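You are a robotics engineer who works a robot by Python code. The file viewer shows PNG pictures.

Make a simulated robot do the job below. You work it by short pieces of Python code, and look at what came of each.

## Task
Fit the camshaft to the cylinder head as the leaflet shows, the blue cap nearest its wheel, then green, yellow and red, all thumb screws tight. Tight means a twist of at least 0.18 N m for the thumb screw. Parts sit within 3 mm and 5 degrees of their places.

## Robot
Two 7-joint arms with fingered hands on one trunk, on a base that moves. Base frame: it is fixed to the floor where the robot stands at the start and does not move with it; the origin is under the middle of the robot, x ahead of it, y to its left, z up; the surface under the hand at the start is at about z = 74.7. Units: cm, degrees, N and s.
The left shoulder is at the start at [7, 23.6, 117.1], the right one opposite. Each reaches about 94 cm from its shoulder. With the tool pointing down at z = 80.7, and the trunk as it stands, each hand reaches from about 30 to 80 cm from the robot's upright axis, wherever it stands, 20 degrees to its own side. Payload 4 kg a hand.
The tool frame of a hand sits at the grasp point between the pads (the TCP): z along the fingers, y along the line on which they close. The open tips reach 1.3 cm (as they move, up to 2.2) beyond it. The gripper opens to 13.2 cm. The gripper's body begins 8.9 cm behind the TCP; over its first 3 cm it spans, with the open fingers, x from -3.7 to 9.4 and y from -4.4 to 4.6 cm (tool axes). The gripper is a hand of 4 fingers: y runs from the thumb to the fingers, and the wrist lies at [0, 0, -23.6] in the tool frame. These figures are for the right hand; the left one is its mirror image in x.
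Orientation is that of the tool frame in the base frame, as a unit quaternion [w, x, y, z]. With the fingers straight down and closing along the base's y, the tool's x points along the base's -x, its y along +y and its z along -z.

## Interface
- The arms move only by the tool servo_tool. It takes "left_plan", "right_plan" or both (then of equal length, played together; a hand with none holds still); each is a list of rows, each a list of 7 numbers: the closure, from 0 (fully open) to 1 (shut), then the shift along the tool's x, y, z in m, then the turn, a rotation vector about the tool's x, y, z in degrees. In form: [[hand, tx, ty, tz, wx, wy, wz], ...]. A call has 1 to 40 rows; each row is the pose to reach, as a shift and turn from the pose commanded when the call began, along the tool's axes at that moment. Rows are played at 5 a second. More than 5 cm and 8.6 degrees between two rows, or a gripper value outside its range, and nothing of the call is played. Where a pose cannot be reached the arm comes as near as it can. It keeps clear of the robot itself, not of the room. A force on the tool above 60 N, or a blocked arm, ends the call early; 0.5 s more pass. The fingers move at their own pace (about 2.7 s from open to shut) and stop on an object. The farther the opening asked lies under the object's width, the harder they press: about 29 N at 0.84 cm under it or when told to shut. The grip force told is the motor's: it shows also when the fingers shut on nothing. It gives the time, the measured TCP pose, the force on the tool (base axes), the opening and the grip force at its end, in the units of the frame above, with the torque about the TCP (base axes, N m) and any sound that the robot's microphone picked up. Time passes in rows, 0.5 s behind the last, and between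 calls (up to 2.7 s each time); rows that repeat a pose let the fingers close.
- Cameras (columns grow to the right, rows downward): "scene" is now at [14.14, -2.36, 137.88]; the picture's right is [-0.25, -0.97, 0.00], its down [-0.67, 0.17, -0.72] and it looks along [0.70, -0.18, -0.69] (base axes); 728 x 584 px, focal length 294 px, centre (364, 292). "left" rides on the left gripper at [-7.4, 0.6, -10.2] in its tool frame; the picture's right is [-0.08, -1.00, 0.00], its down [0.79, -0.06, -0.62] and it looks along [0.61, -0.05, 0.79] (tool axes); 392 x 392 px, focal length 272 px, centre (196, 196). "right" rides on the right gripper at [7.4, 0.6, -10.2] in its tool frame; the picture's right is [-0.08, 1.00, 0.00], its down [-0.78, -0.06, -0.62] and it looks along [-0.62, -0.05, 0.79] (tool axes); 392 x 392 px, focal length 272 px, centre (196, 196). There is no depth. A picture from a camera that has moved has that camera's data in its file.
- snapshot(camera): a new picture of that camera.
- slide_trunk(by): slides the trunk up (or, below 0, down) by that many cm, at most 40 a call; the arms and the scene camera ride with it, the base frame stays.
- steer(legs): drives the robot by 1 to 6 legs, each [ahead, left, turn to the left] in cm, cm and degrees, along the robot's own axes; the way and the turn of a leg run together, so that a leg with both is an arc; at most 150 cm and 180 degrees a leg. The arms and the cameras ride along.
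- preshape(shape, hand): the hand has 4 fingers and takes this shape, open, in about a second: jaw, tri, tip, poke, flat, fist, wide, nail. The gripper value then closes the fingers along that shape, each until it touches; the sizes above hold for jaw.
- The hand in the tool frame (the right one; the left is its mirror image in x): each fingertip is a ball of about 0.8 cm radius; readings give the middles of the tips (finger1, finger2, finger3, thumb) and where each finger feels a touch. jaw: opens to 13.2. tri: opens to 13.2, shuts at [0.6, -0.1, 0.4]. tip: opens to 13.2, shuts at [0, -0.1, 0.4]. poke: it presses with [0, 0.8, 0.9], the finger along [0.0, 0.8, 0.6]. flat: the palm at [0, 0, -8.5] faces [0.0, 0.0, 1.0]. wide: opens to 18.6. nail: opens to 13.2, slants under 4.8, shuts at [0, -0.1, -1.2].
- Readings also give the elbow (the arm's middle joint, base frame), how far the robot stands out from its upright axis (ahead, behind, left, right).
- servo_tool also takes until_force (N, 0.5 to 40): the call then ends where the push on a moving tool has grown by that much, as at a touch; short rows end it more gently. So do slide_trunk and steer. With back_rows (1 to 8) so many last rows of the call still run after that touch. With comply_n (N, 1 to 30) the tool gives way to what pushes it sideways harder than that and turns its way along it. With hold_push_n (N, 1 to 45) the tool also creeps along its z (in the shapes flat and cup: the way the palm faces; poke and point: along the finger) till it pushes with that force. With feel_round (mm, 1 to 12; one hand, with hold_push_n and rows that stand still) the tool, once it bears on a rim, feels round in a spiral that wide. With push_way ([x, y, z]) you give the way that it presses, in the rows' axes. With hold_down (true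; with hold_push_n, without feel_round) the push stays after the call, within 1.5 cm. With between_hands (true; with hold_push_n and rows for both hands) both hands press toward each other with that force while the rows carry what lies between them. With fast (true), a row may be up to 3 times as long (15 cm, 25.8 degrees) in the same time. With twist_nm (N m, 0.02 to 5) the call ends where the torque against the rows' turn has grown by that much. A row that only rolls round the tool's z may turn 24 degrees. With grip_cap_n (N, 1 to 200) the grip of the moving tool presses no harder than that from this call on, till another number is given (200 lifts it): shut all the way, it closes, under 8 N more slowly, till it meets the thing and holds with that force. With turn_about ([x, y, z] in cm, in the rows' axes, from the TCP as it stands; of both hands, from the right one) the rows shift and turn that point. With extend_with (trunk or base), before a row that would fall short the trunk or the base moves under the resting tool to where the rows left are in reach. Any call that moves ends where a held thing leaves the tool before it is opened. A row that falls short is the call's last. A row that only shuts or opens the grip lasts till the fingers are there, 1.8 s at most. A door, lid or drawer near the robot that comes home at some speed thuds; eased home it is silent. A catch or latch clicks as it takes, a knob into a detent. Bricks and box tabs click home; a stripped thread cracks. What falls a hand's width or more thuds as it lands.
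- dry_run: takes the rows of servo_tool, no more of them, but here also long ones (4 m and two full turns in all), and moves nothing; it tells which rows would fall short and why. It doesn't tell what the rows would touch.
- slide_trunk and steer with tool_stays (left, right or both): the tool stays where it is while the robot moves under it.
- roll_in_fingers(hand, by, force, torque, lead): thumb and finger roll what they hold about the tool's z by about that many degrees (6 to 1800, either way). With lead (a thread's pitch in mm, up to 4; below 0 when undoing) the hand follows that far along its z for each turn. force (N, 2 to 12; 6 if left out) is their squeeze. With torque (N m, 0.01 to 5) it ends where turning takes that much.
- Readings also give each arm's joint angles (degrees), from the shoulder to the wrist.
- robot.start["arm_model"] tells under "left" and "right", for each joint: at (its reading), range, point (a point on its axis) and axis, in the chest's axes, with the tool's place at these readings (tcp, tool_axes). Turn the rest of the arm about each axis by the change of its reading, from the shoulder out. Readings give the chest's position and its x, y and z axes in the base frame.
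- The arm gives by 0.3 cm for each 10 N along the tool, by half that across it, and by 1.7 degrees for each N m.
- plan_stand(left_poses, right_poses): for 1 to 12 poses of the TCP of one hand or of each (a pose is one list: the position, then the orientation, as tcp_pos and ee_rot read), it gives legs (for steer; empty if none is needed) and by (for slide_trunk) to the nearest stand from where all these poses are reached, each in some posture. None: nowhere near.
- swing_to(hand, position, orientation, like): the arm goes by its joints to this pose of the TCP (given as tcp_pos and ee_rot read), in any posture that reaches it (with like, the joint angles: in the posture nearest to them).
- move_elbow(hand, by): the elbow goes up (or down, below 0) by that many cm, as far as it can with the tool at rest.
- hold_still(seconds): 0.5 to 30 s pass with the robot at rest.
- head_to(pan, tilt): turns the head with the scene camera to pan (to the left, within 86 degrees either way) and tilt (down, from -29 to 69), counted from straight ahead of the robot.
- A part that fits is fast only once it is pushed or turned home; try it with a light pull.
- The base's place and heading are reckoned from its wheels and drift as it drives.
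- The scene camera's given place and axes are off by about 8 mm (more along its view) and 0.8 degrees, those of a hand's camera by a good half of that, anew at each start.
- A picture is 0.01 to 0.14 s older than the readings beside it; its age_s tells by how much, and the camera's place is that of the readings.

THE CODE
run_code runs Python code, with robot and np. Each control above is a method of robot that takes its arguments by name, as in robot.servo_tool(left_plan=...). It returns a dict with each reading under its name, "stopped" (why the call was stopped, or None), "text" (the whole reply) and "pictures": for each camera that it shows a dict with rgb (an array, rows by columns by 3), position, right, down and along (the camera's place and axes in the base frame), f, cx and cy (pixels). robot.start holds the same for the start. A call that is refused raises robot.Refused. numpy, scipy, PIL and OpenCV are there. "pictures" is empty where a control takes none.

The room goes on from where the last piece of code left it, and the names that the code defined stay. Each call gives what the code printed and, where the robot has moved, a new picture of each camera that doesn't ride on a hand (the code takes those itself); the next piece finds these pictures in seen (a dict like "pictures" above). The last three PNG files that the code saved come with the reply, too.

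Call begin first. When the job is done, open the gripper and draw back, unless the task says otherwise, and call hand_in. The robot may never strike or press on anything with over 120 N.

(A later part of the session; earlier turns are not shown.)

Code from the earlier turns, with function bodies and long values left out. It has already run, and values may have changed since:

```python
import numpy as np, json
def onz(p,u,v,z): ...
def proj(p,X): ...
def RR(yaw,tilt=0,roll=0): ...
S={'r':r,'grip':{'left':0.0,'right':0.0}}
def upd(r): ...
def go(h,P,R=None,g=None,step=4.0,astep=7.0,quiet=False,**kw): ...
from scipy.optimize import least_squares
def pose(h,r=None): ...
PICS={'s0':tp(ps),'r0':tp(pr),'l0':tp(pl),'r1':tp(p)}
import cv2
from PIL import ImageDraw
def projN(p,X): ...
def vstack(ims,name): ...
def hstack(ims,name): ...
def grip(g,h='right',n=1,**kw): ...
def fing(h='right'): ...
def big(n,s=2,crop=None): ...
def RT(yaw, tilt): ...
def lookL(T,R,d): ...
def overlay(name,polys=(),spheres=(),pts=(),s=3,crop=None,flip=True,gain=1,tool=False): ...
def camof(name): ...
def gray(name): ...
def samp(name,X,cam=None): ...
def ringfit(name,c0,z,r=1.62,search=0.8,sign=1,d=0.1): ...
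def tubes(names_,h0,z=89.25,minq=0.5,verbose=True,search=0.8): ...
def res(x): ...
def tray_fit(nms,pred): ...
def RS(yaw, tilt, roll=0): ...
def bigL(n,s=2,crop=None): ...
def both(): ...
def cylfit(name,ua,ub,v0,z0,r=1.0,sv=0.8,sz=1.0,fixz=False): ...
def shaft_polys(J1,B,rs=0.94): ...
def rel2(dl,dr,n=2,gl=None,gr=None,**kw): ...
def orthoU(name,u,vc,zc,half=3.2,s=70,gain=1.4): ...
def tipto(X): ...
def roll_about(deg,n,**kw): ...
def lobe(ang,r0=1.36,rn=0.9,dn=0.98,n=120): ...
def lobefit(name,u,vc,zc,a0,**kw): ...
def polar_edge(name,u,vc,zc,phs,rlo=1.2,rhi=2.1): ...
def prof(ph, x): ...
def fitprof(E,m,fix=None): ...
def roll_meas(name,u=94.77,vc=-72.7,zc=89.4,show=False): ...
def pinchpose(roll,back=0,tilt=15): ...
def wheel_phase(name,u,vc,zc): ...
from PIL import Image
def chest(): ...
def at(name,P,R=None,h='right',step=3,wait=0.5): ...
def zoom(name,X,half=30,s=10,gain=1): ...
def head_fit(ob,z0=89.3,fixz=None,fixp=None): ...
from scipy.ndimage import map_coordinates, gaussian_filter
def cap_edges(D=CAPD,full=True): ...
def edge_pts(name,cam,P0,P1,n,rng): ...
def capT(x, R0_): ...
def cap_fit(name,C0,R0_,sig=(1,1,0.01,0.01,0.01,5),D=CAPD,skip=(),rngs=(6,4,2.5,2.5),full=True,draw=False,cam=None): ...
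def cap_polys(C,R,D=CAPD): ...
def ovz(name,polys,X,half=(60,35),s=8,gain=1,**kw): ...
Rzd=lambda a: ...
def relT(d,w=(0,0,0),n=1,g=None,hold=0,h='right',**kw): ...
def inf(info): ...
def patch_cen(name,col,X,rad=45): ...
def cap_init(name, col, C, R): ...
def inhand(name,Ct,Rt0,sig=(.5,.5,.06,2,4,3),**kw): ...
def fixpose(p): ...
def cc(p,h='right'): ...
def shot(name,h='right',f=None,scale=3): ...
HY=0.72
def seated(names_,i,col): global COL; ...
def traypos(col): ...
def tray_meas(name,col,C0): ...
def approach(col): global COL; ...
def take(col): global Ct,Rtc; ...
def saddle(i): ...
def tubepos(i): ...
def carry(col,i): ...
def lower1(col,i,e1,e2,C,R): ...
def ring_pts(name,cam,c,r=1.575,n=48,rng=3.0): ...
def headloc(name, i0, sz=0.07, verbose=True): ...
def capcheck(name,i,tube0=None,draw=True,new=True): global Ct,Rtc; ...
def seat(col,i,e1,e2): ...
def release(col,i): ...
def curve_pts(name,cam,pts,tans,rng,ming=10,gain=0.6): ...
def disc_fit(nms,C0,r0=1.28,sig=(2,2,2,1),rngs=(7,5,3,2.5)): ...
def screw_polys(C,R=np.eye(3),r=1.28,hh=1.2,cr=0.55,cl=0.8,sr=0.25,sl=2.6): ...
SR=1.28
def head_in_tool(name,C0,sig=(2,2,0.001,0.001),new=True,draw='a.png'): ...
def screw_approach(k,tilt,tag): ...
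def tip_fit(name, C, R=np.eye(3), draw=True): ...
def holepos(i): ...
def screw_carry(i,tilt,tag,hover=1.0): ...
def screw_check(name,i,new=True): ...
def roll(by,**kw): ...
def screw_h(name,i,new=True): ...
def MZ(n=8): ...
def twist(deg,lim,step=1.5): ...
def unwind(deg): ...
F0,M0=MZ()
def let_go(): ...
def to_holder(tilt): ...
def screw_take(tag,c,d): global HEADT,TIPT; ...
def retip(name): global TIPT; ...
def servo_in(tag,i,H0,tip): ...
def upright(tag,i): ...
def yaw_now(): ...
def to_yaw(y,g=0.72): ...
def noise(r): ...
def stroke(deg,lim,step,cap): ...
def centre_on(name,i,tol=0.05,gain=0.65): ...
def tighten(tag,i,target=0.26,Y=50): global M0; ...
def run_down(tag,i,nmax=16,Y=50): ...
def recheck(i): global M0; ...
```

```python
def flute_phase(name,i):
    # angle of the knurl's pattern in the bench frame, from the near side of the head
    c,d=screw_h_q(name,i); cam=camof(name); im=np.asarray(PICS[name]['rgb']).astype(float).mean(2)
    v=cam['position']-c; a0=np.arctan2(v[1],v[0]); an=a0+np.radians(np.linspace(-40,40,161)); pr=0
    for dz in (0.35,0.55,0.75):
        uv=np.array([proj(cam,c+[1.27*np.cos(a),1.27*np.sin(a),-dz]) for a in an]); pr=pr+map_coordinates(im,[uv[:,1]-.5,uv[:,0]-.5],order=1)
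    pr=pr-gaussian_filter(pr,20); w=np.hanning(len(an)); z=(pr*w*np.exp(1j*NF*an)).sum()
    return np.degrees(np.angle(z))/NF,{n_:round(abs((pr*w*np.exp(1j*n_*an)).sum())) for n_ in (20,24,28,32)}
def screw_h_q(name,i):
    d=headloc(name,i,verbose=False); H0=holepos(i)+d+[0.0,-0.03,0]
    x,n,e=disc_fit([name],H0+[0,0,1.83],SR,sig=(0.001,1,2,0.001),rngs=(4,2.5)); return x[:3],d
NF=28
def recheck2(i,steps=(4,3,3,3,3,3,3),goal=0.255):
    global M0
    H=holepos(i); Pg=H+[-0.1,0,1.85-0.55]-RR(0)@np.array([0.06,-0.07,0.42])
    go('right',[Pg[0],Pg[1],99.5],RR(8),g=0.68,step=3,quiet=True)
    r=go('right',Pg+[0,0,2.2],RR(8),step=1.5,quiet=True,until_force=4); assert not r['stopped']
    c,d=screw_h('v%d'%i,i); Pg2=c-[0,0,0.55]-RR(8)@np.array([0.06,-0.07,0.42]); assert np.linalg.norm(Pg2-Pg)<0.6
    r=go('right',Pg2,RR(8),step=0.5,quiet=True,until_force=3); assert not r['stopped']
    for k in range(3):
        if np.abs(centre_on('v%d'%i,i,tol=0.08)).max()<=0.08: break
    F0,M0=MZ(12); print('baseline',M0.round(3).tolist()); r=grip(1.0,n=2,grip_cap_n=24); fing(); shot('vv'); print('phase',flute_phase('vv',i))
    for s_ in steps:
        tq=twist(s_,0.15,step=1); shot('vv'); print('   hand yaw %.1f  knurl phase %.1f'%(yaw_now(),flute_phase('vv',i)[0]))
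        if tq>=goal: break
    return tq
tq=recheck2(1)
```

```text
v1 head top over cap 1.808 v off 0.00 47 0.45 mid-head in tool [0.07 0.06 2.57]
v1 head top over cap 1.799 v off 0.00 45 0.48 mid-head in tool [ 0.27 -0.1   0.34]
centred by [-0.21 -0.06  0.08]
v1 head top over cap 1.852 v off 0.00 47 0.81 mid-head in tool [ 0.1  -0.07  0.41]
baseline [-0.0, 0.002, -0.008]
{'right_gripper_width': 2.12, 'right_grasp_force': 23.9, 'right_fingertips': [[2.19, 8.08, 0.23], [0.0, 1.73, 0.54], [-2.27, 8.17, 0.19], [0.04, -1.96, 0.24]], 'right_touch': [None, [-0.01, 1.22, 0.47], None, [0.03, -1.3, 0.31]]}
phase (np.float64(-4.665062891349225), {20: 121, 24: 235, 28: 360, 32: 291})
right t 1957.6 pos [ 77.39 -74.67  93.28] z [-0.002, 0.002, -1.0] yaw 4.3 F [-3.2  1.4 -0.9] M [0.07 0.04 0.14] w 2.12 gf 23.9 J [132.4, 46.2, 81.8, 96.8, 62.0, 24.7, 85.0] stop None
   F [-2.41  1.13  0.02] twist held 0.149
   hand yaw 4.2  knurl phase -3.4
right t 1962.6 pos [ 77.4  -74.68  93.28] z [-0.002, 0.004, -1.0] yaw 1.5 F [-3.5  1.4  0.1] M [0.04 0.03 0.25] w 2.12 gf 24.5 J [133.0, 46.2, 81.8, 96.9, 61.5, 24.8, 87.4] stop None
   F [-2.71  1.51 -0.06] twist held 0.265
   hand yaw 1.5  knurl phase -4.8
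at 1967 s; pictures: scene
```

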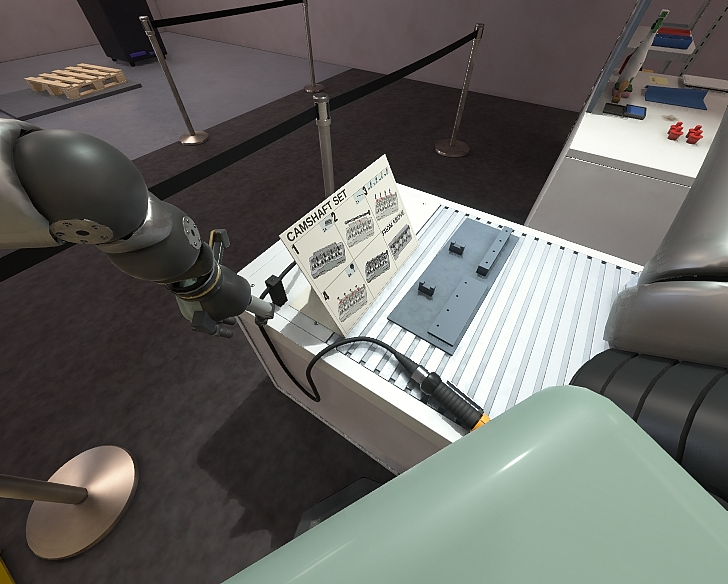

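```python
let_go(); tq=recheck2(0); let_go()
```

```text
right t 1972.1 pos [ 77.25 -74.59  99.74] z [0.0, 0.0, -1.0] yaw 1.1 F [ 0.8 -0.1  0.5] M [ 0.01 -0.03  0.03] w 4.38 gf 0.1 J [137.5, 41.5, 73.8, 96.4, 66.7, 30.9, 89.9] stop None
v0 head top over cap 1.822 v off -0.02 48 0.71 mid-head in tool [-0.02 -0.17  2.64]
v0 head top over cap 1.833 v off -0.01 48 0.7 mid-head in tool [ 0.01 -0.22  0.52]
centred by [ 0.06 -0.14 -0.1 ]
v0 head top over cap 1.877 v off -0.00 48 0.7 mid-head in tool [-0.   -0.12  0.31]
centred by [ 0.06 -0.04  0.11]
v0 head top over cap 1.869 v off -0.00 47 0.58 mid-head in tool [-0.01 -0.12  0.31]
centred by [ 0.07 -0.04  0.11]
baseline [-0.002, 0.008, 0.012]
{'right_gripper_width': 2.2, 'right_grasp_force': 23.9, 'right_fingertips': [[2.35, 8.71, 0.01], [-0.02, 1.56, 0.54], [-2.34, 8.53, 0.0], [-0.01, -2.01, 0.32]], 'right_touch': [None, [-0.04, 1.27, 0.47], None, [-0.04, -1.43, 0.26]]}
phase (np.float64(-0.4447835810738541), {20: 218, 24: 206, 28: 367, 32: 381})
right t 1988.1 pos [ 67.17 -74.76  93.39] z [-0.01, 0.003, -1.0] yaw 5.0 F [-2.2  1.5 -0.1] M [-0.   -0.01  0.18] w 2.2 gf 24.4 J [129.8, 43.6, 75.8, 116.1, 63.8, 18.6, 68.1] stop stopped in row 4 (right hand): the torque grew by the amount asked; the commanded pose is now the measured one
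   F [-2.62  0.84  0.09] twist held 0.142
   hand yaw 5.0  knurl phase -0.9
right t 1993.0 pos [ 67.18 -74.75  93.39] z [-0.01, 0.005, -1.0] yaw 2.3 F [-1.9  1.3  0.8] M [0.04 0.06 0.27] w 2.2 gf 24.2 J [130.3, 43.7, 75.6, 116.0, 63.7, 18.9, 70.8] stop None
   F [-2.16  0.8  -0.  ] twist held 0.242
   hand yaw 2.3  knurl phase -2.2
right t 1997.9 pos [ 67.19 -74.78  93.4 ] z [-0.012, 0.002, -1.0] yaw -0.7 F [-2.8  0.2  0.2] M [0.06 0.08 0.29] w 2.17 gf 24.1 J [130.6, 43.6, 75.7, 115.9, 63.3, 19.1, 73.7] stop None
   F [-2.07  0.59 -0.09] twist held 0.263
   hand yaw -0.7  knurl phase -4.0
right t 2006.8 pos [ 67.28 -74.61 100.  ] z [-0.012, 0.004, -1.0] yaw -1.1 F [-0.1  0.5 -0.2] M [0.   0.   0.02] w 4.36 gf 0.1 J [133.6, 38.5, 66.2, 115.4, 69.0, 27.0, 75.8] stop None
at 2007 s; pictures: scene
```

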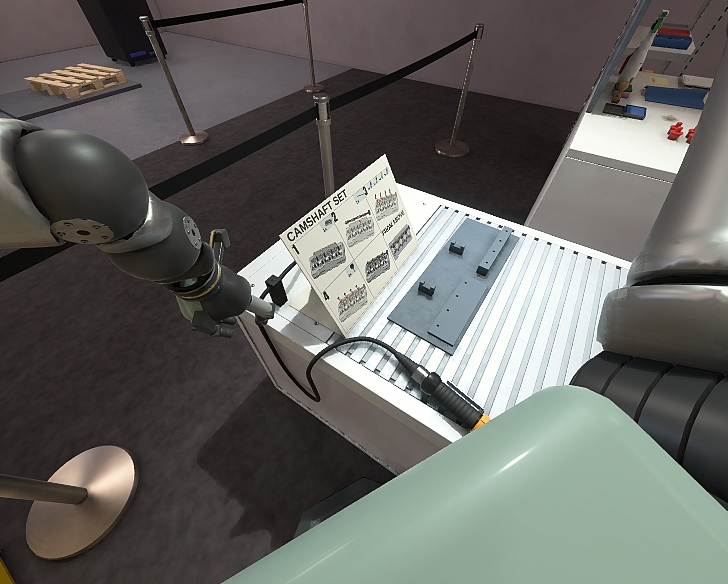

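```python
r=upd(robot.preshape(shape='jaw',hand='right')); S['grip']['right']=0.0
at('z1',[70,-73.5,101]); at('z2',[82,-73.5,100]); at('z3',[94,-73.5,99]); at('z4',[86,-78,102],RR(70))
hstack([big(n,2) for n in ['z1','z2']],'a.png'); hstack([big(n,2) for n in ['z3','z4']],'b.png')
for nm,i,col in [('z1',0,'r'),('z1',1,'y'),('z2',2,'g'),('z3',3,'b')]:
    d=headloc(nm,i,verbose=False); S2=saddle(i)+d; C0=cap_init(nm,col,S2+[0,0,2.2],Rzd(HY))
    C,R,x,info=cap_fit(nm,C0,Rzd(HY),sig=(1,1,.001,.001,.001,6),rngs=(3,2.5),skip=('endR','pb','br'))
    print(col,'cap-saddle',(C-S2).round(2),'yaw %.1f'%x[5]); screw_h(nm,i,False)
```

```text
z1 [ 69.9  -73.56 100.97] [134.0, 36.5, 67.8, 112.3, 69.0, 27.9, 80.0]
z2 [ 81.93 -73.4   99.97] [139.5, 43.5, 77.7, 86.6, 65.7, 35.0, 98.8]
z3 [ 93.99 -73.7   98.82] [151.8, 60.4, 89.0, 49.2, 58.9, 55.3, 114.0]
z4 [ 85.95 -78.02 102.18] [149.3, 53.2, 71.5, 65.8, 71.6, 42.0, 38.9]
r cap-saddle [-0.   -0.05  2.2 ] yaw -0.3
z1 head top over cap 1.699 v off -0.01 46 0.44 mid-head in tool [ 2.93 -1.15  8.18]
y cap-saddle [-0.   -0.04  2.2 ] yaw -0.1
z1 head top over cap 1.867 v off -0.01 43 0.23 mid-head in tool [-7.29 -0.98  8.05]
g cap-saddle [ 0.01 -0.04  2.2 ] yaw -0.8
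z2 head top over cap 1.927 v off 0.05 46 0.42 mid-head in tool [-5.69 -1.06  6.95]
b cap-saddle [0.01 0.   2.2 ] yaw -0.0
z3 head top over cap 1.859 v off 0.01 47 0.36 mid-head in tool [-3.83 -0.61  5.94]
at 2017 s; pictures: scene, a.png, b.png
```

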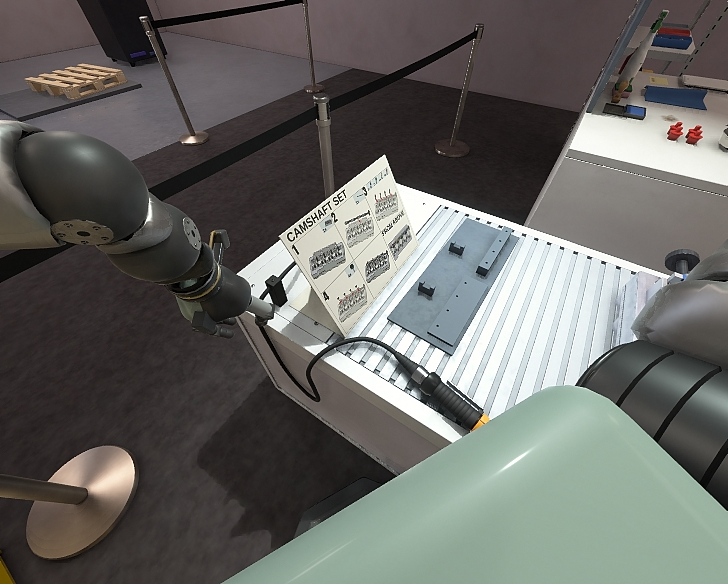

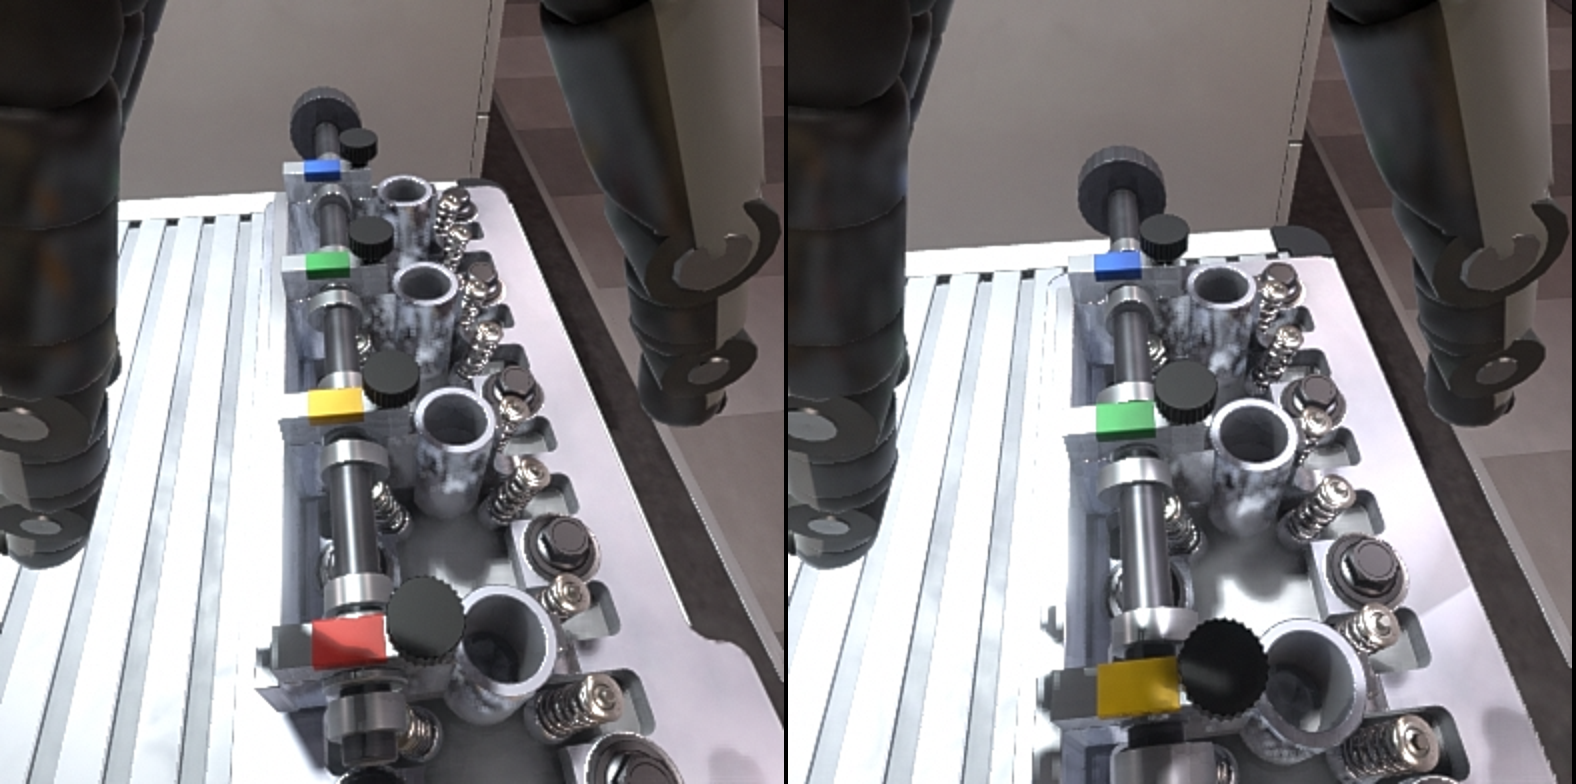

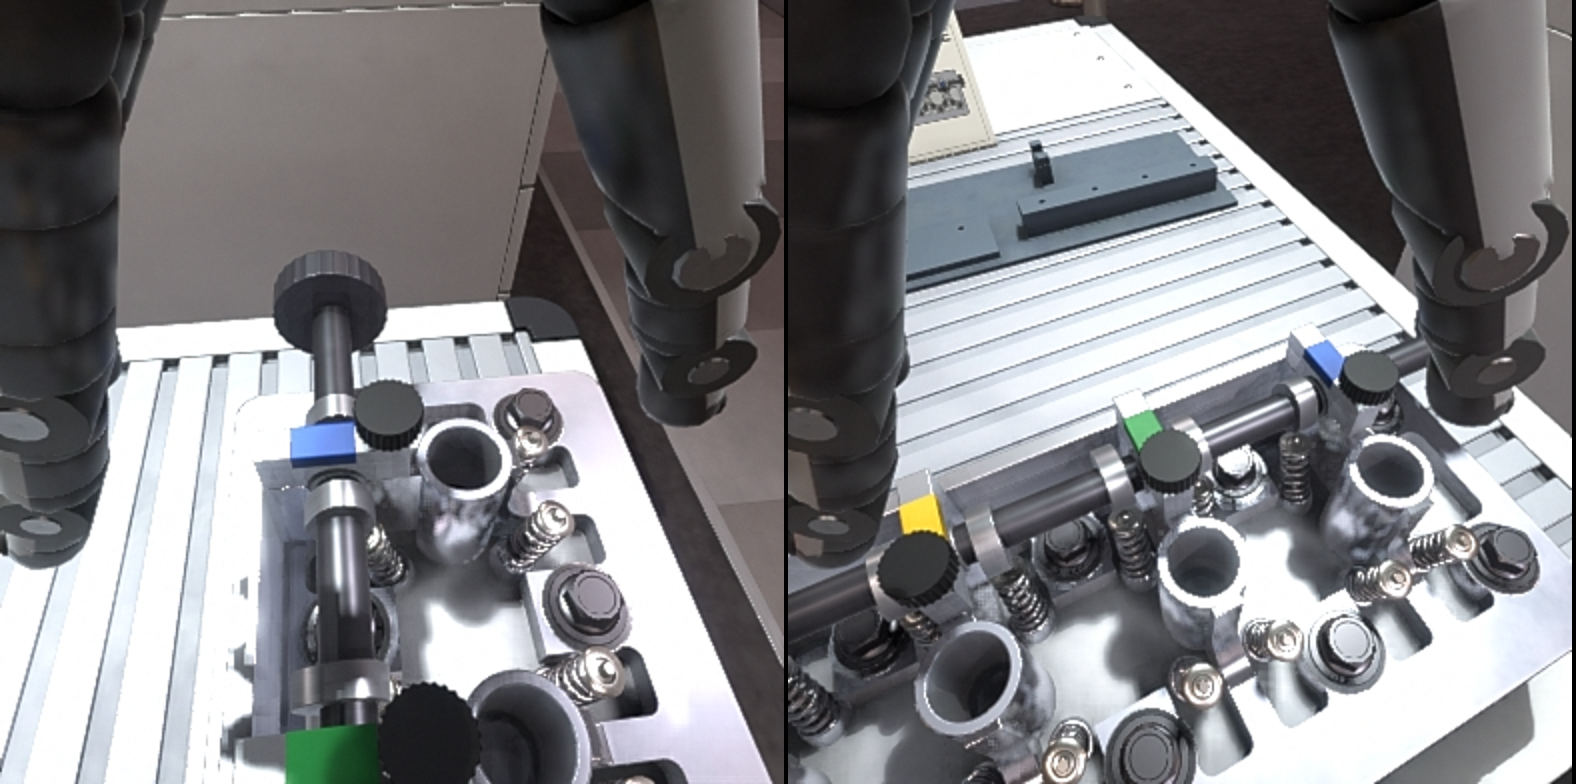

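```python
fing()
go('right',[86,-74,101],RT(0,15),step=3,quiet=True)
at('z5',[96,-74,97.5],RT(0,30)); at('z6',[86,-74,97.5],RT(0,30)); at('z7',[76,-74,98],RT(0,30))
ims=[zoom(nm,holepos(i)+[0,1.0,0.3],(62,48),6,1.3) for nm,i in [('z5',3),('z6',2),('z7',1)]]
at('z8',[67,-74,98.5],RT(0,24))
if 'z8' in PICS: ims.append(zoom('z8',holepos(0)+[0,1.0,0.3],(62,48),6,1.3))
vstack([hstack(ims[:2],None),hstack(ims[2:],None)],'a.png')
hstack([zoom(nm,(107,-72,90),(36,36),9,1.6) for nm in ['p2','z3']],'b.png')
```

```text
{'right_gripper_width': 13.15, 'right_grasp_force': 0.1, 'right_fingertips': [[2.3, 7.25, 0.78], [-0.02, 7.38, 0.48], [-2.3, 7.41, 0.51], [-0.09, -7.61, 0.44]]}
z5 [ 95.71 -74.3   97.52] [151.2, 47.8, 87.3, 85.8, 42.6, 8.9, 88.2]
z6 [ 86.25 -73.84  97.58] [152.3, 40.5, 80.6, 106.2, 47.6, 1.0, 77.2]
z7 [ 75.75 -74.11  97.84] [150.9, 38.2, 69.3, 123.4, 59.0, -3.5, 63.0]
z8 [ 67.35 -73.84  98.43] [150.5, 36.6, 59.9, 133.3, 63.2, 2.8, 52.4]
at 2026 s; pictures: scene, a.png, b.png
```

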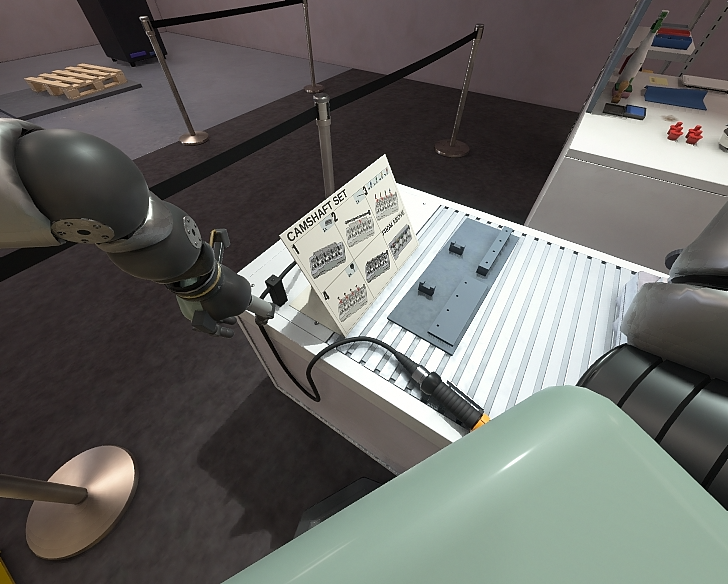

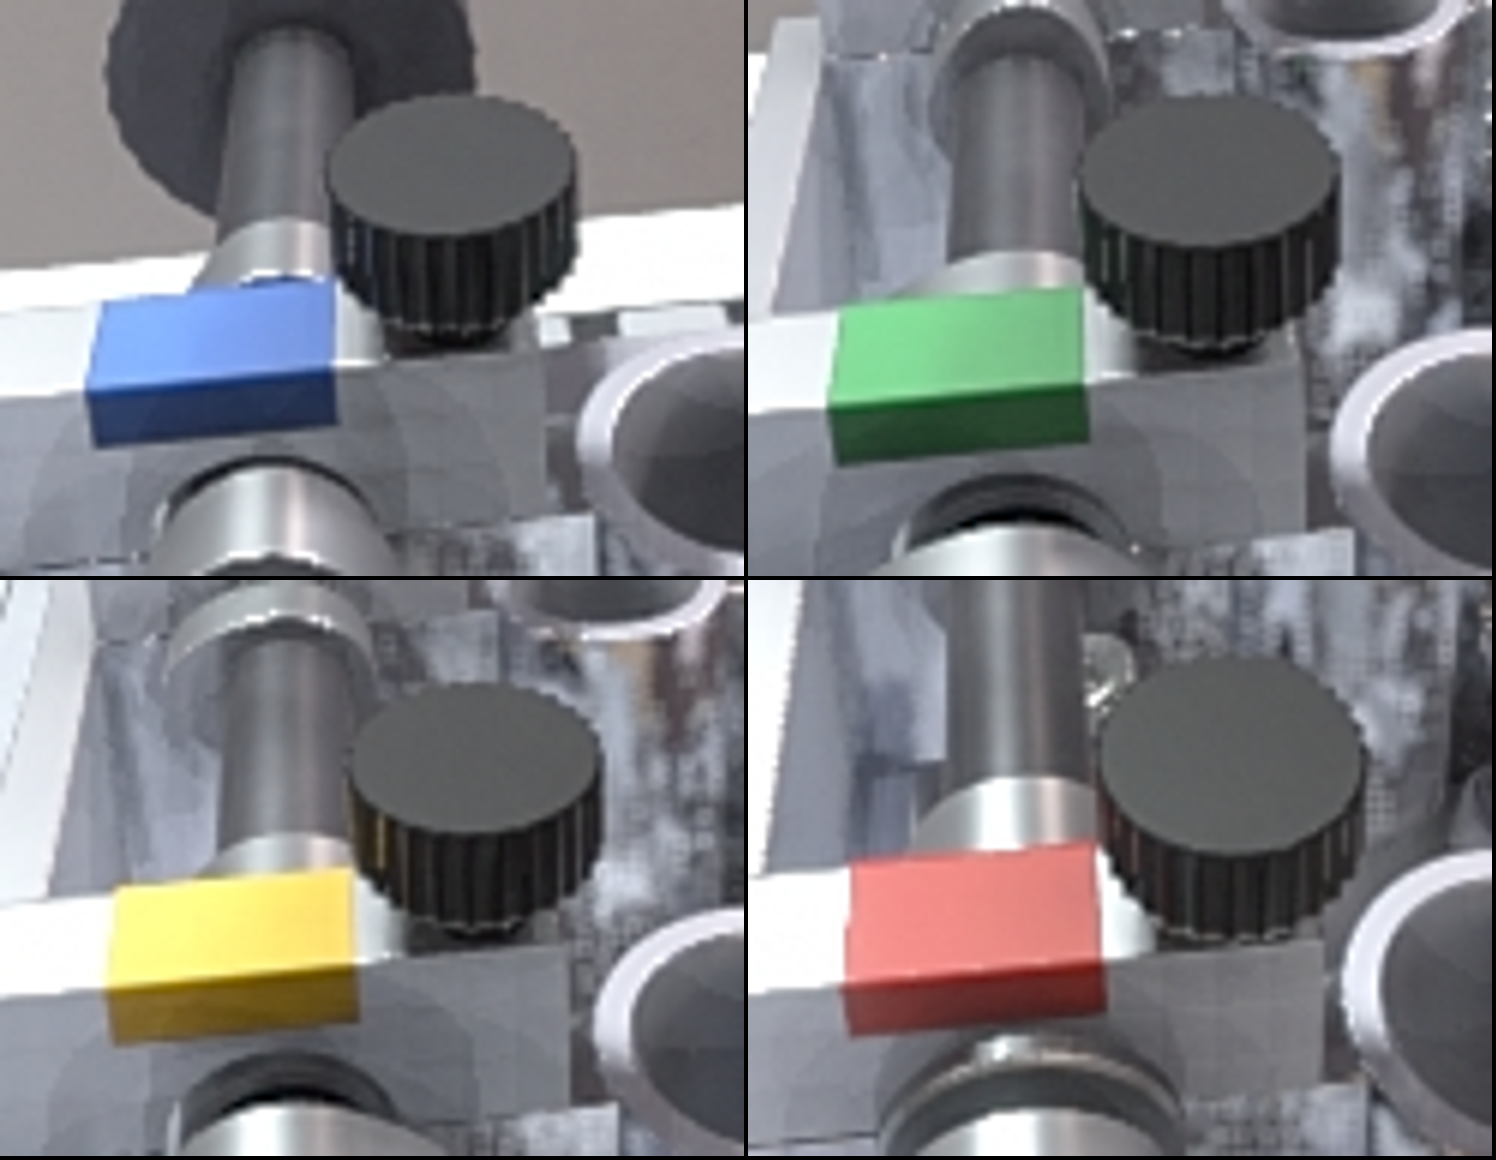

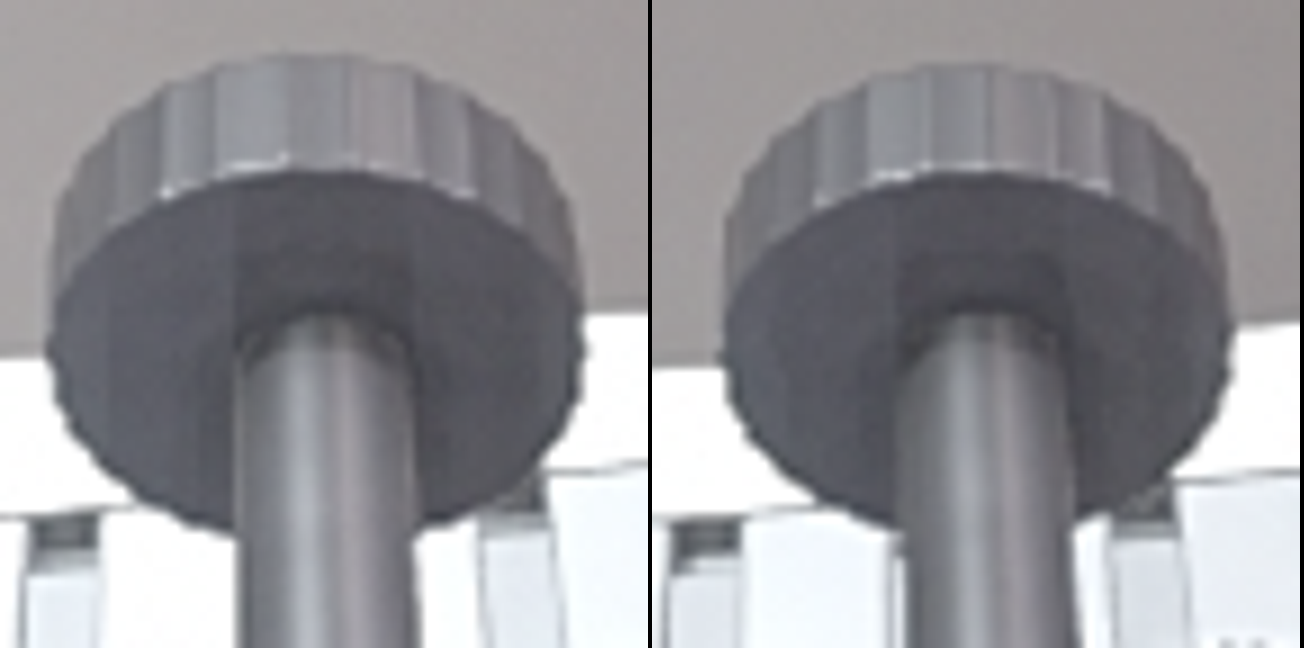

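```python
def wheel_phase(name,i0=3,uoff=8.95,rw=2.9):
    cam=camof(name); d=headloc(name,i0,verbose=False); ex=Rzd(HY)[:,0]; ey=Rzd(HY)[:,1]; ez=np.array([0,0,1.])
    C=saddle(3)+d+ex*uoff
    an=np.radians(np.r_[np.linspace(-115,-60,12),np.linspace(-45,45,19),np.linspace(60,115,12)]); E=-np.sin(an)[:,None]*ey+np.cos(an)[:,None]*ez; T_=-np.cos(an)[:,None]*ey-np.sin(an)[:,None]*ez
    x=np.array([0,0,rw])
    for rng in (4,3,2):
        ms=curve_pts(name,cam,C+x[0]*ex+x[1]*ey+x[2]*E,T_,rng,ming=8)
        x=least_squares(lambda x:np.r_[[(proj(cam,C+x[0]*ex+x[1]*ey+x[2]*E[k])-uv)@nr/0.5 for k,uv,nr in ms],x[0]/0.3,x[1]/0.1,(x[2]-rw)/0.05],x,loss='cauchy').x
    Cc=C+x[0]*ex+x[1]*ey; im=np.asarray(PICS[name]['rgb']).astype(float).mean(2); a=np.radians(np.linspace(-42,42,169)); pr=0
    for du in (0.4,0.7,1.0,1.3):
        uv=np.array([proj(cam,Cc+du*ex+x[2]*(-np.sin(t)*ey+np.cos(t)*ez)) for t in a]); pr=pr+map_coordinates(im,[uv[:,1]-.5,uv[:,0]-.5],order=1)
    pr=pr-gaussian_filter(pr,14); w=np.hanning(len(a)); z=(pr*w*np.exp(28j*a)).sum()
    return np.degrees(np.angle(z))/28,abs(z),x
for nm in ['p2','p3','b7','b9','b11','b12','b13','b14','g3','g5','g6','g7','y7','sb13','sb15','sc12','sc15','sd12','sd13','z2','z3','z5']:
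    try:
        ph,am,x=wheel_phase(nm,3 if nm[0] in 'pbz' or nm[:2]=='sd' else 2); print(nm,'phase %.1f amp %.0f'%(ph,am),x.round(2))
    except Exception as e: print(nm,'err',e)
```

```text
p2 phase 3.0 amp 61 [0.08 0.06 2.92]
p3 phase -3.8 amp 31 [ 0.07 -0.01  2.93]
b7 phase -2.6 amp 115 [0.1  0.01 2.93]
b9 phase -3.9 amp 61 [ 0.05 -0.01  2.93]
b11 phase -3.8 amp 49 [-0.01 -0.    2.92]
b12 phase -4.4 amp 58 [-0.02 -0.03  2.92]
b13 phase -4.0 amp 122 [ 0.01 -0.02  2.91]
b14 phase -2.7 amp 51 [ 0.   -0.01  2.92]
g3 phase -1.4 amp 36 [-0.01 -0.01  2.92]
g5 phase -1.1 amp 182 [-0.01  0.01  2.92]
g6 phase -1.0 amp 318 [ 0.   -0.02  2.93]
g7 phase 1.1 amp 56 [0.01 0.01 2.93]
y7 phase 5.1 amp 335 [ 0.06 -0.1   2.92]
sb13 phase -6.2 amp 155 [ 0.05 -0.08  2.92]
sb15 phase -5.8 amp 491 [ 0.07 -0.15  2.92]
sc12 phase -6.1 amp 128 [-0.02 -0.09  2.92]
sc15 phase 5.8 amp 191 [ 0.02 -0.12  2.93]
sd12 phase -1.2 amp 70 [-0.02 -0.11  2.91]
sd13 phase -1.0 amp 64 [ 0.03 -0.11  2.92]
z2 phase -5.8 amp 162 [ 0.07 -0.09  2.92]
z3 phase -2.8 amp 74 [ 0.06 -0.07  2.92]
z5 phase -6.2 amp 187 [-0.05 -0.08  2.92]
at 2026 s; pictures: none, as the robot has not moved
```

```python
def wheel_strip(name):
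    i0=3 if name[0] in 'pbz' or name[:2]=='sd' else 2
    ph,am,x=wheel_phase(name,i0); cam=camof(name); d=headloc(name,i0,verbose=False); ex=Rzd(HY)[:,0]; ey=Rzd(HY)[:,1]; ez=np.array([0,0,1.])
    Cc=saddle(3)+d+ex*(8.95+x[0])+x[1]*ey
    a=np.radians(np.linspace(-50,50,1000)); du=np.linspace(2.2,-0.4,90)
    X=Cc+du[:,None,None]*ex+x[2]*(-np.sin(a)[None,:,None]*ey+np.cos(a)[None,:,None]*ez)
    aa,bb=projN(cam,X); im=cv2.remap(np.asarray(PICS[name]['rgb']).astype(np.uint8),(aa-.5).astype(np.float32),(bb-.5).astype(np.float32),cv2.INTER_CUBIC).astype(float).mean(2)
    m=im[25:70].mean(); im=np.clip((im-gaussian_filter(im,(0,60)))*5+128,0,255).astype(np.uint8); im=Image.fromarray(im).convert('RGB'); dr=ImageDraw.Draw(im)
    for t in range(-50,51,10): dr.line([((t+50)*10,0),((t+50)*10,8)],fill=(255,0,0))
    dr.text((2,70),name,fill=(255,255,0)); return im
vstack([wheel_strip(n) for n in ['p2','b7','b11','b13','g5','g6','g7','y7','sc12','sd12','sd13','z3','z5']],'a.png')
```

```text
at 2026 s; pictures: a.png
```

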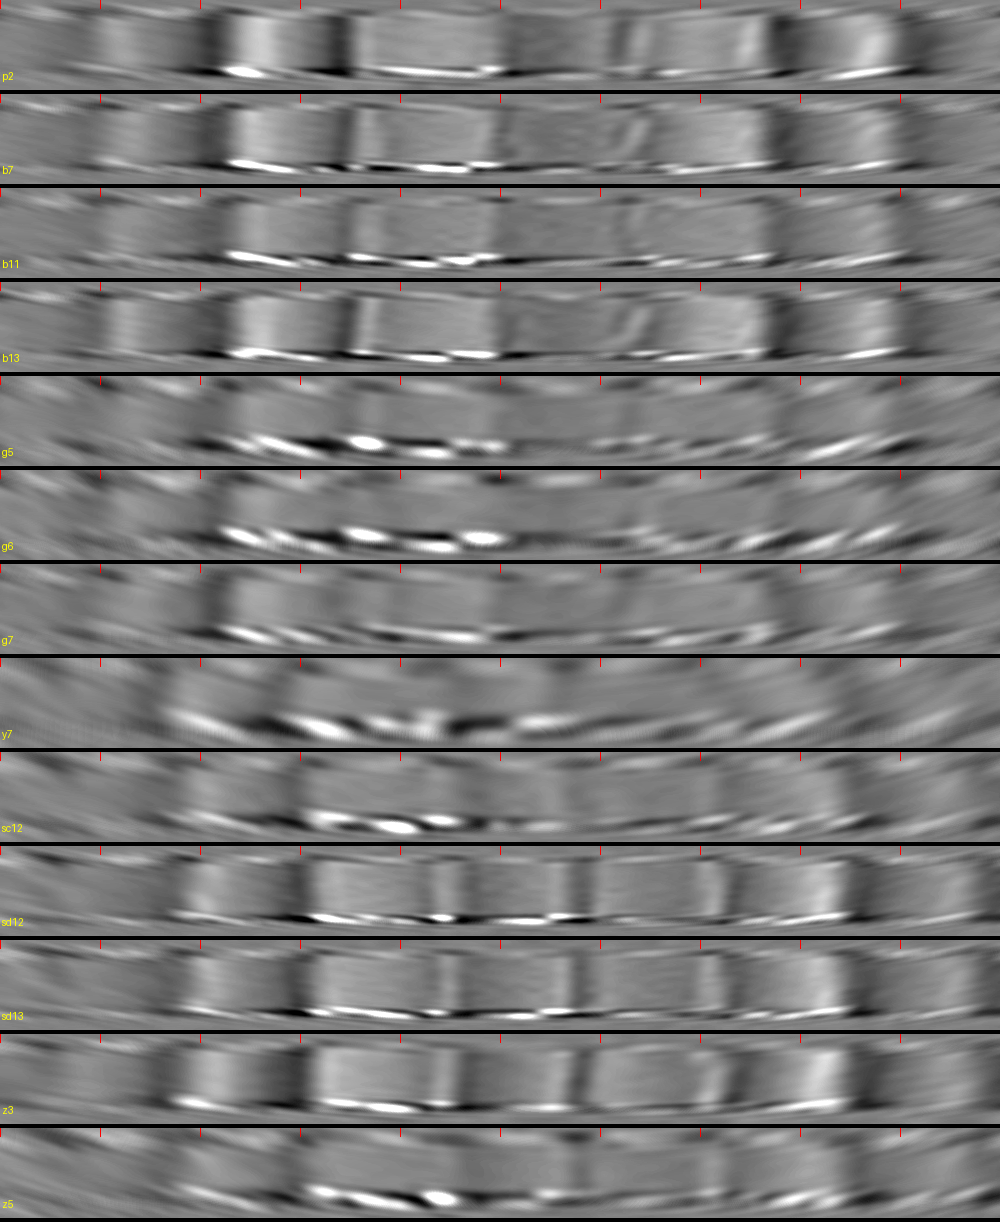

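```python
ims=[]
for nm in ['p2','p3','b14','g8','z2','z3','z6','z5']:
    d=headloc(nm,3 if nm in('p2','z3','z5','b14') else 2,verbose=False); Sd=saddle(3)+d
    ims.append(roll_meas(nm,u=Sd[0]-2.63,vc=Sd[1]-0.03,zc=Sd[2]).resize((400,400)))
vstack([hstack(ims[:4],None),hstack(ims[4:],None)],'a.png')
```

```text
p2 roll fit [-2.34 -0.05  0.09  1.31] inl 31
p3 roll fit [-0.65 -0.02  0.06  1.35] inl 36
b14 roll fit [-3.1   0.02 -0.    1.38] inl 28
g8 roll fit [-1.42 -0.02  0.04  1.35] inl 26
z2 roll fit [11.91  0.08  0.09  1.32] inl 37
z3 roll fit [12.49  0.06  0.08  1.3 ] inl 30
z6 roll fit [13.23  0.08  0.03  1.33] inl 34
z5 roll fit [12.86  0.12  0.02  1.35] inl 37
at 2026 s; pictures: a.png
```

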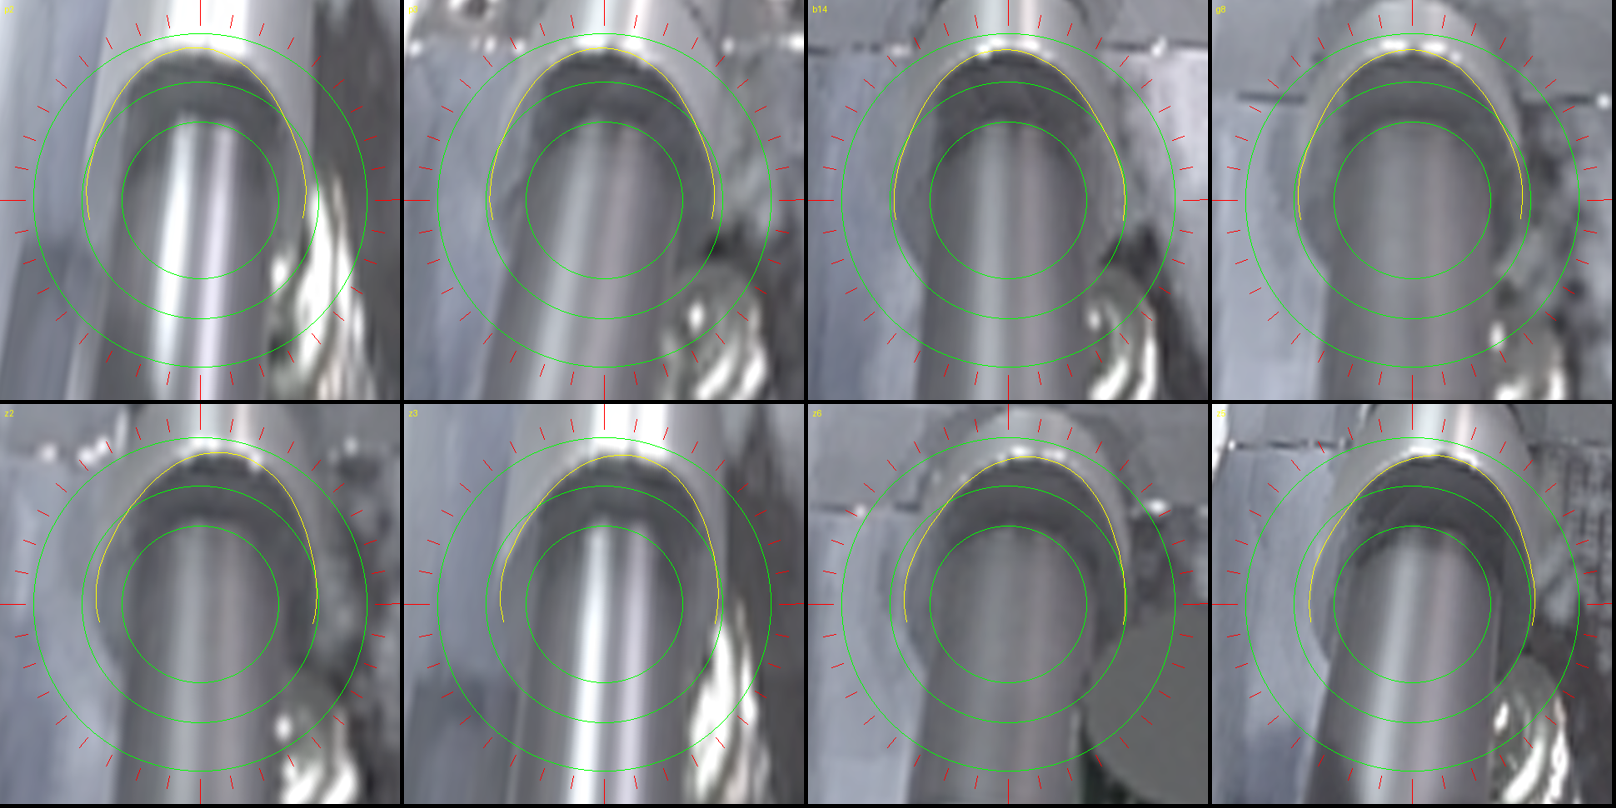

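```python
def wheel_strip2(name,C0,yaw,sig=(1,1,1),show=False):
    cam=camof(name); ex=Rzd(yaw)[:,0]; ey=Rzd(yaw)[:,1]; ez=np.array([0,0,1.]); rw=2.92
    an=np.radians(np.r_[np.linspace(-150,-60,16),np.linspace(-45,45,19),np.linspace(60,150,16)]); E=-np.sin(an)[:,None]*ey+np.cos(an)[:,None]*ez; T_=-np.cos(an)[:,None]*ey-np.sin(an)[:,None]*ez
    x=np.array(C0,float)
    for rng in (8,5,3,2):
        ms=curve_pts(name,cam,x+rw*E,T_,rng,ming=8)
        x=least_squares(lambda x:np.r_[[(proj(cam,x+rw*E[k])-uv)@nr/0.5 for k,uv,nr in ms],(x-C0)/np.array(sig)],x,loss='cauchy').x
    a=np.radians(np.linspace(-50,50,1000)); du=np.linspace(2.2,-0.4,90)
    X=x+du[:,None,None]*ex+rw*(-np.sin(a)[None,:,None]*ey+np.cos(a)[None,:,None]*ez)
    aa,bb=projN(cam,X); im=cv2.remap(np.asarray(PICS[name]['rgb']).astype(np.uint8),(aa-.5).astype(np.float32),(bb-.5).astype(np.float32),cv2.INTER_CUBIC).astype(float).mean(2)
    im=np.clip((im-gaussian_filter(im,(0,60)))*5+128,0,255).astype(np.uint8); im=Image.fromarray(im).convert('RGB'); dr=ImageDraw.Draw(im)
    for t in range(-50,51,10): dr.line([((t+50)*10,0),((t+50)*10,8)],fill=(255,0,0))
    dr.text((2,70),name,fill=(255,255,0)); print(name,x.round(2))
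    ov=ovz(name,[[x+rw*(-np.sin(t)*ey+np.cos(t)*ez) for t in np.linspace(0,2*np.pi,60)]],x+[0.5,0,0],(40,40),4,gain=1.5)
    return im,ov
for nm in ['c1','c4','f1','t2','d0','d1','d2','e1','e2','e3','e4','e5','f3','m0','m1']:
    c=camof(nm); print(nm,PICS[nm].get('hand'),np.round(c['position'],1),proj(c,[104.5,-21.3,79.3]).round(0))
hstack([big(n,1) for n in ['c1','c4','f1','f3']],'a.png'); hstack([big(n,1) for n in ['d0','d1','d2','d3']],'b.png'); hstack([big(n,1) for n in ['e1','e2','e3','e4']],'c.png')
```

```text
c1 right [ 78.5 -20.2 106.1] [209. 300.]
c4 right [ 78.7 -20.1 106.1] [207. 301.]
f1 right [ 64.8 -25.2 103. ] [245. 327.]
t2 None [ 59.4 -29.3 100.6] [270. 327.]
d0 right [ 66.8 -43.4 101.2] [ 76. 314.]
d1 right [ 76.9 -44.3 102.8] [-10. 264.]
d2 right [ 66.  -34.3  99.7] [166. 323.]
e1 right [ 75.7 -72.4 105.1] [593. 169.]
e2 right [ 75.8 -84.  105.8] [324. 313.]
e3 right [ 71.1 -84.9 110.1] [ 70. 399.]
e4 right [ 58.4 -72.2 109.4] [512. 300.]
e5 right [ 72.5 -58.1 109.7] [1191. -588.]
f3 right [ 71.2 -20.9  99.8] [212. 270.]
m0 right [ 81.  -20.2  88.7] [216. 352.]
m1 right [ 79.7 -20.   88.5] [217. 361.]
at 2026 s; pictures: a.png, b.png, c.png
```

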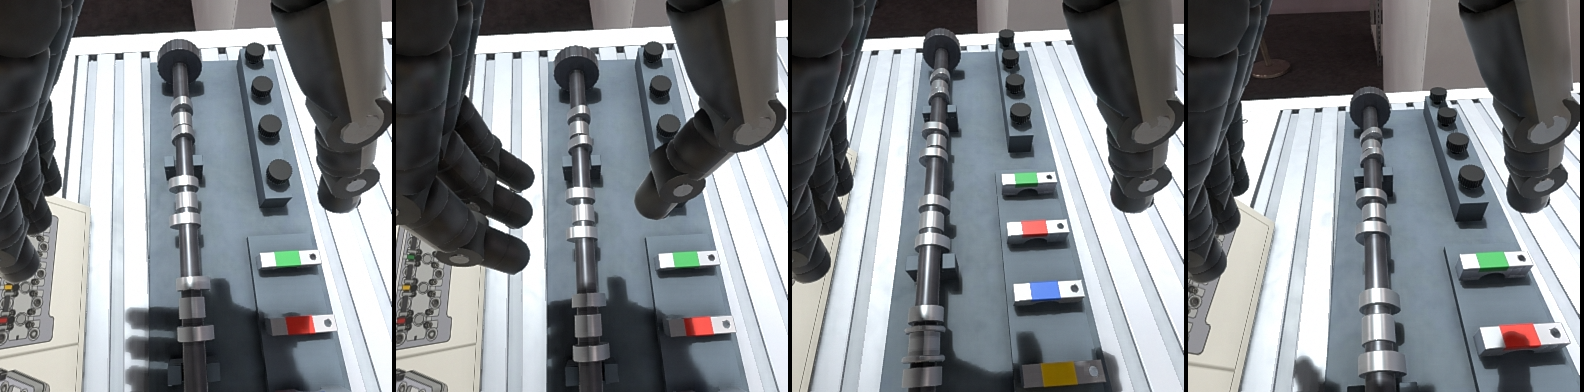

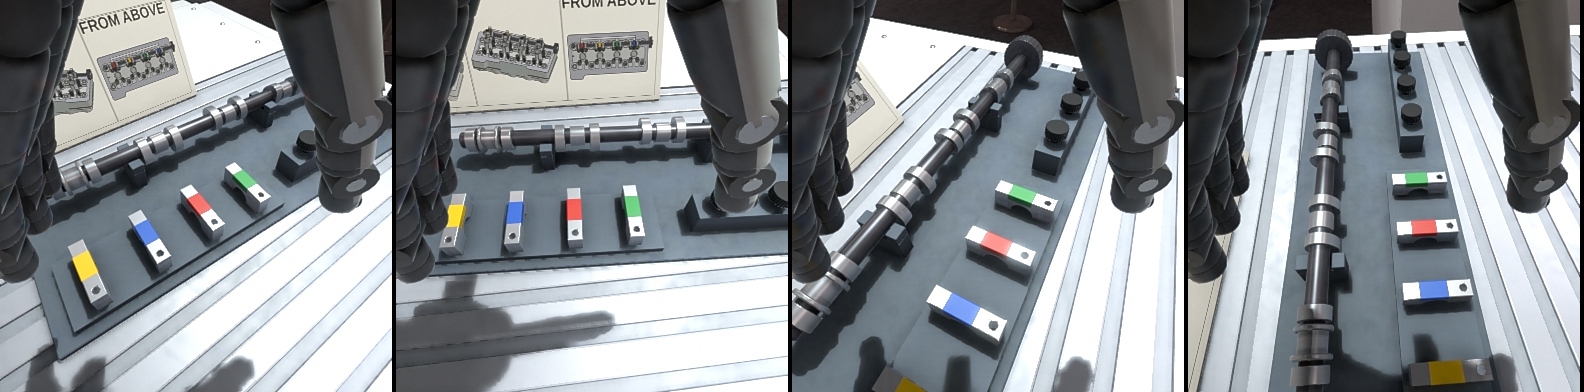

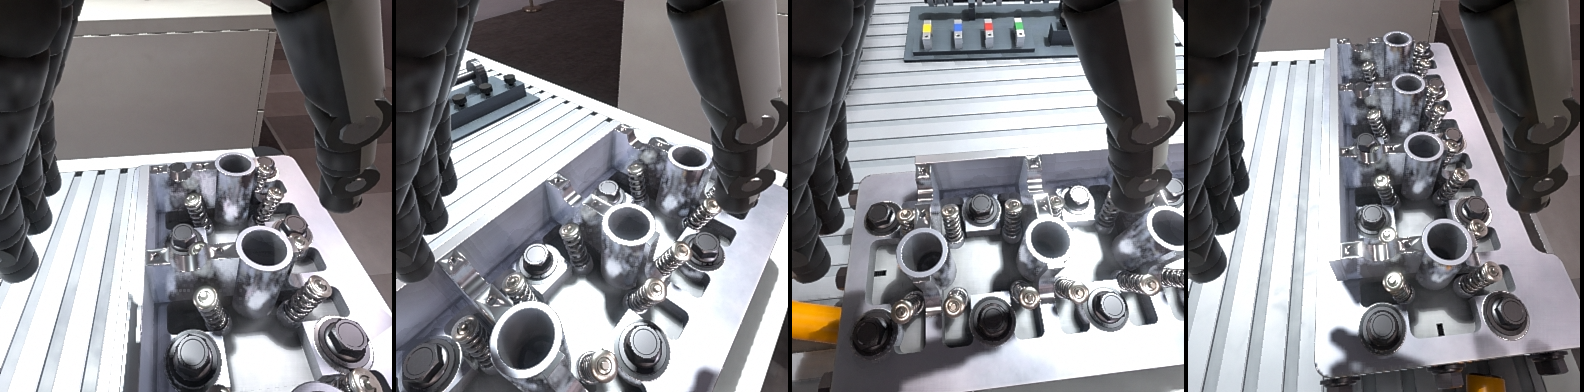

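```python
C0=onz(camof('c1'),392-180,392-66,79.3); print(C0)
st=[];ovs=[]
for nm in ['c1','c4','shape_jaw','shape_tip','shape_nail','f3','m0','m1']:
    try:
        a_,b_=wheel_strip2(nm,C0,-1.7,sig=(0.7,0.7,0.3)); st.append(a_); ovs.append(b_)
    except Exception as e: print(nm,e)
a_,b_=wheel_strip2('n19',[106.35,-72.6,89.4],0.45,sig=(.3,.3,.1)); st.append(a_); ovs.append(b_)
for nm in ['p2','b13','sd13','z3']:
    a_,b_=wheel_strip2(nm,saddle(3)+[8.9,0.15,0],HY,sig=(.3,.3,.1)); st.append(a_); ovs.append(b_)
vstack(st,'a.png'); vstack([hstack(ovs[:5],None),hstack(ovs[5:10],None),hstack(ovs[10:],None)],'b.png')
```

```text
[109.05 -21.16  79.3 ]
c1 [108.42 -21.1   79.45]
c4 [108.87 -20.95  79.44]
shape_jaw [108.89 -21.25  80.23]
shape_tip [108.28 -21.    79.32]
shape_nail [108.27 -21.    79.33]
f3 [109.09 -21.77  79.29]
m0 [108.08 -21.07  79.5 ]
m1 [107.01 -20.88  79.29]
n19 [106.38 -72.7   89.46]
p2 [106.87 -71.88  89.38]
b13 [106.81 -71.9   89.33]
sd13 [106.75 -72.1   89.39]
z3 [106.89 -72.03  89.34]
at 2026 s; pictures: a.png, b.png
```

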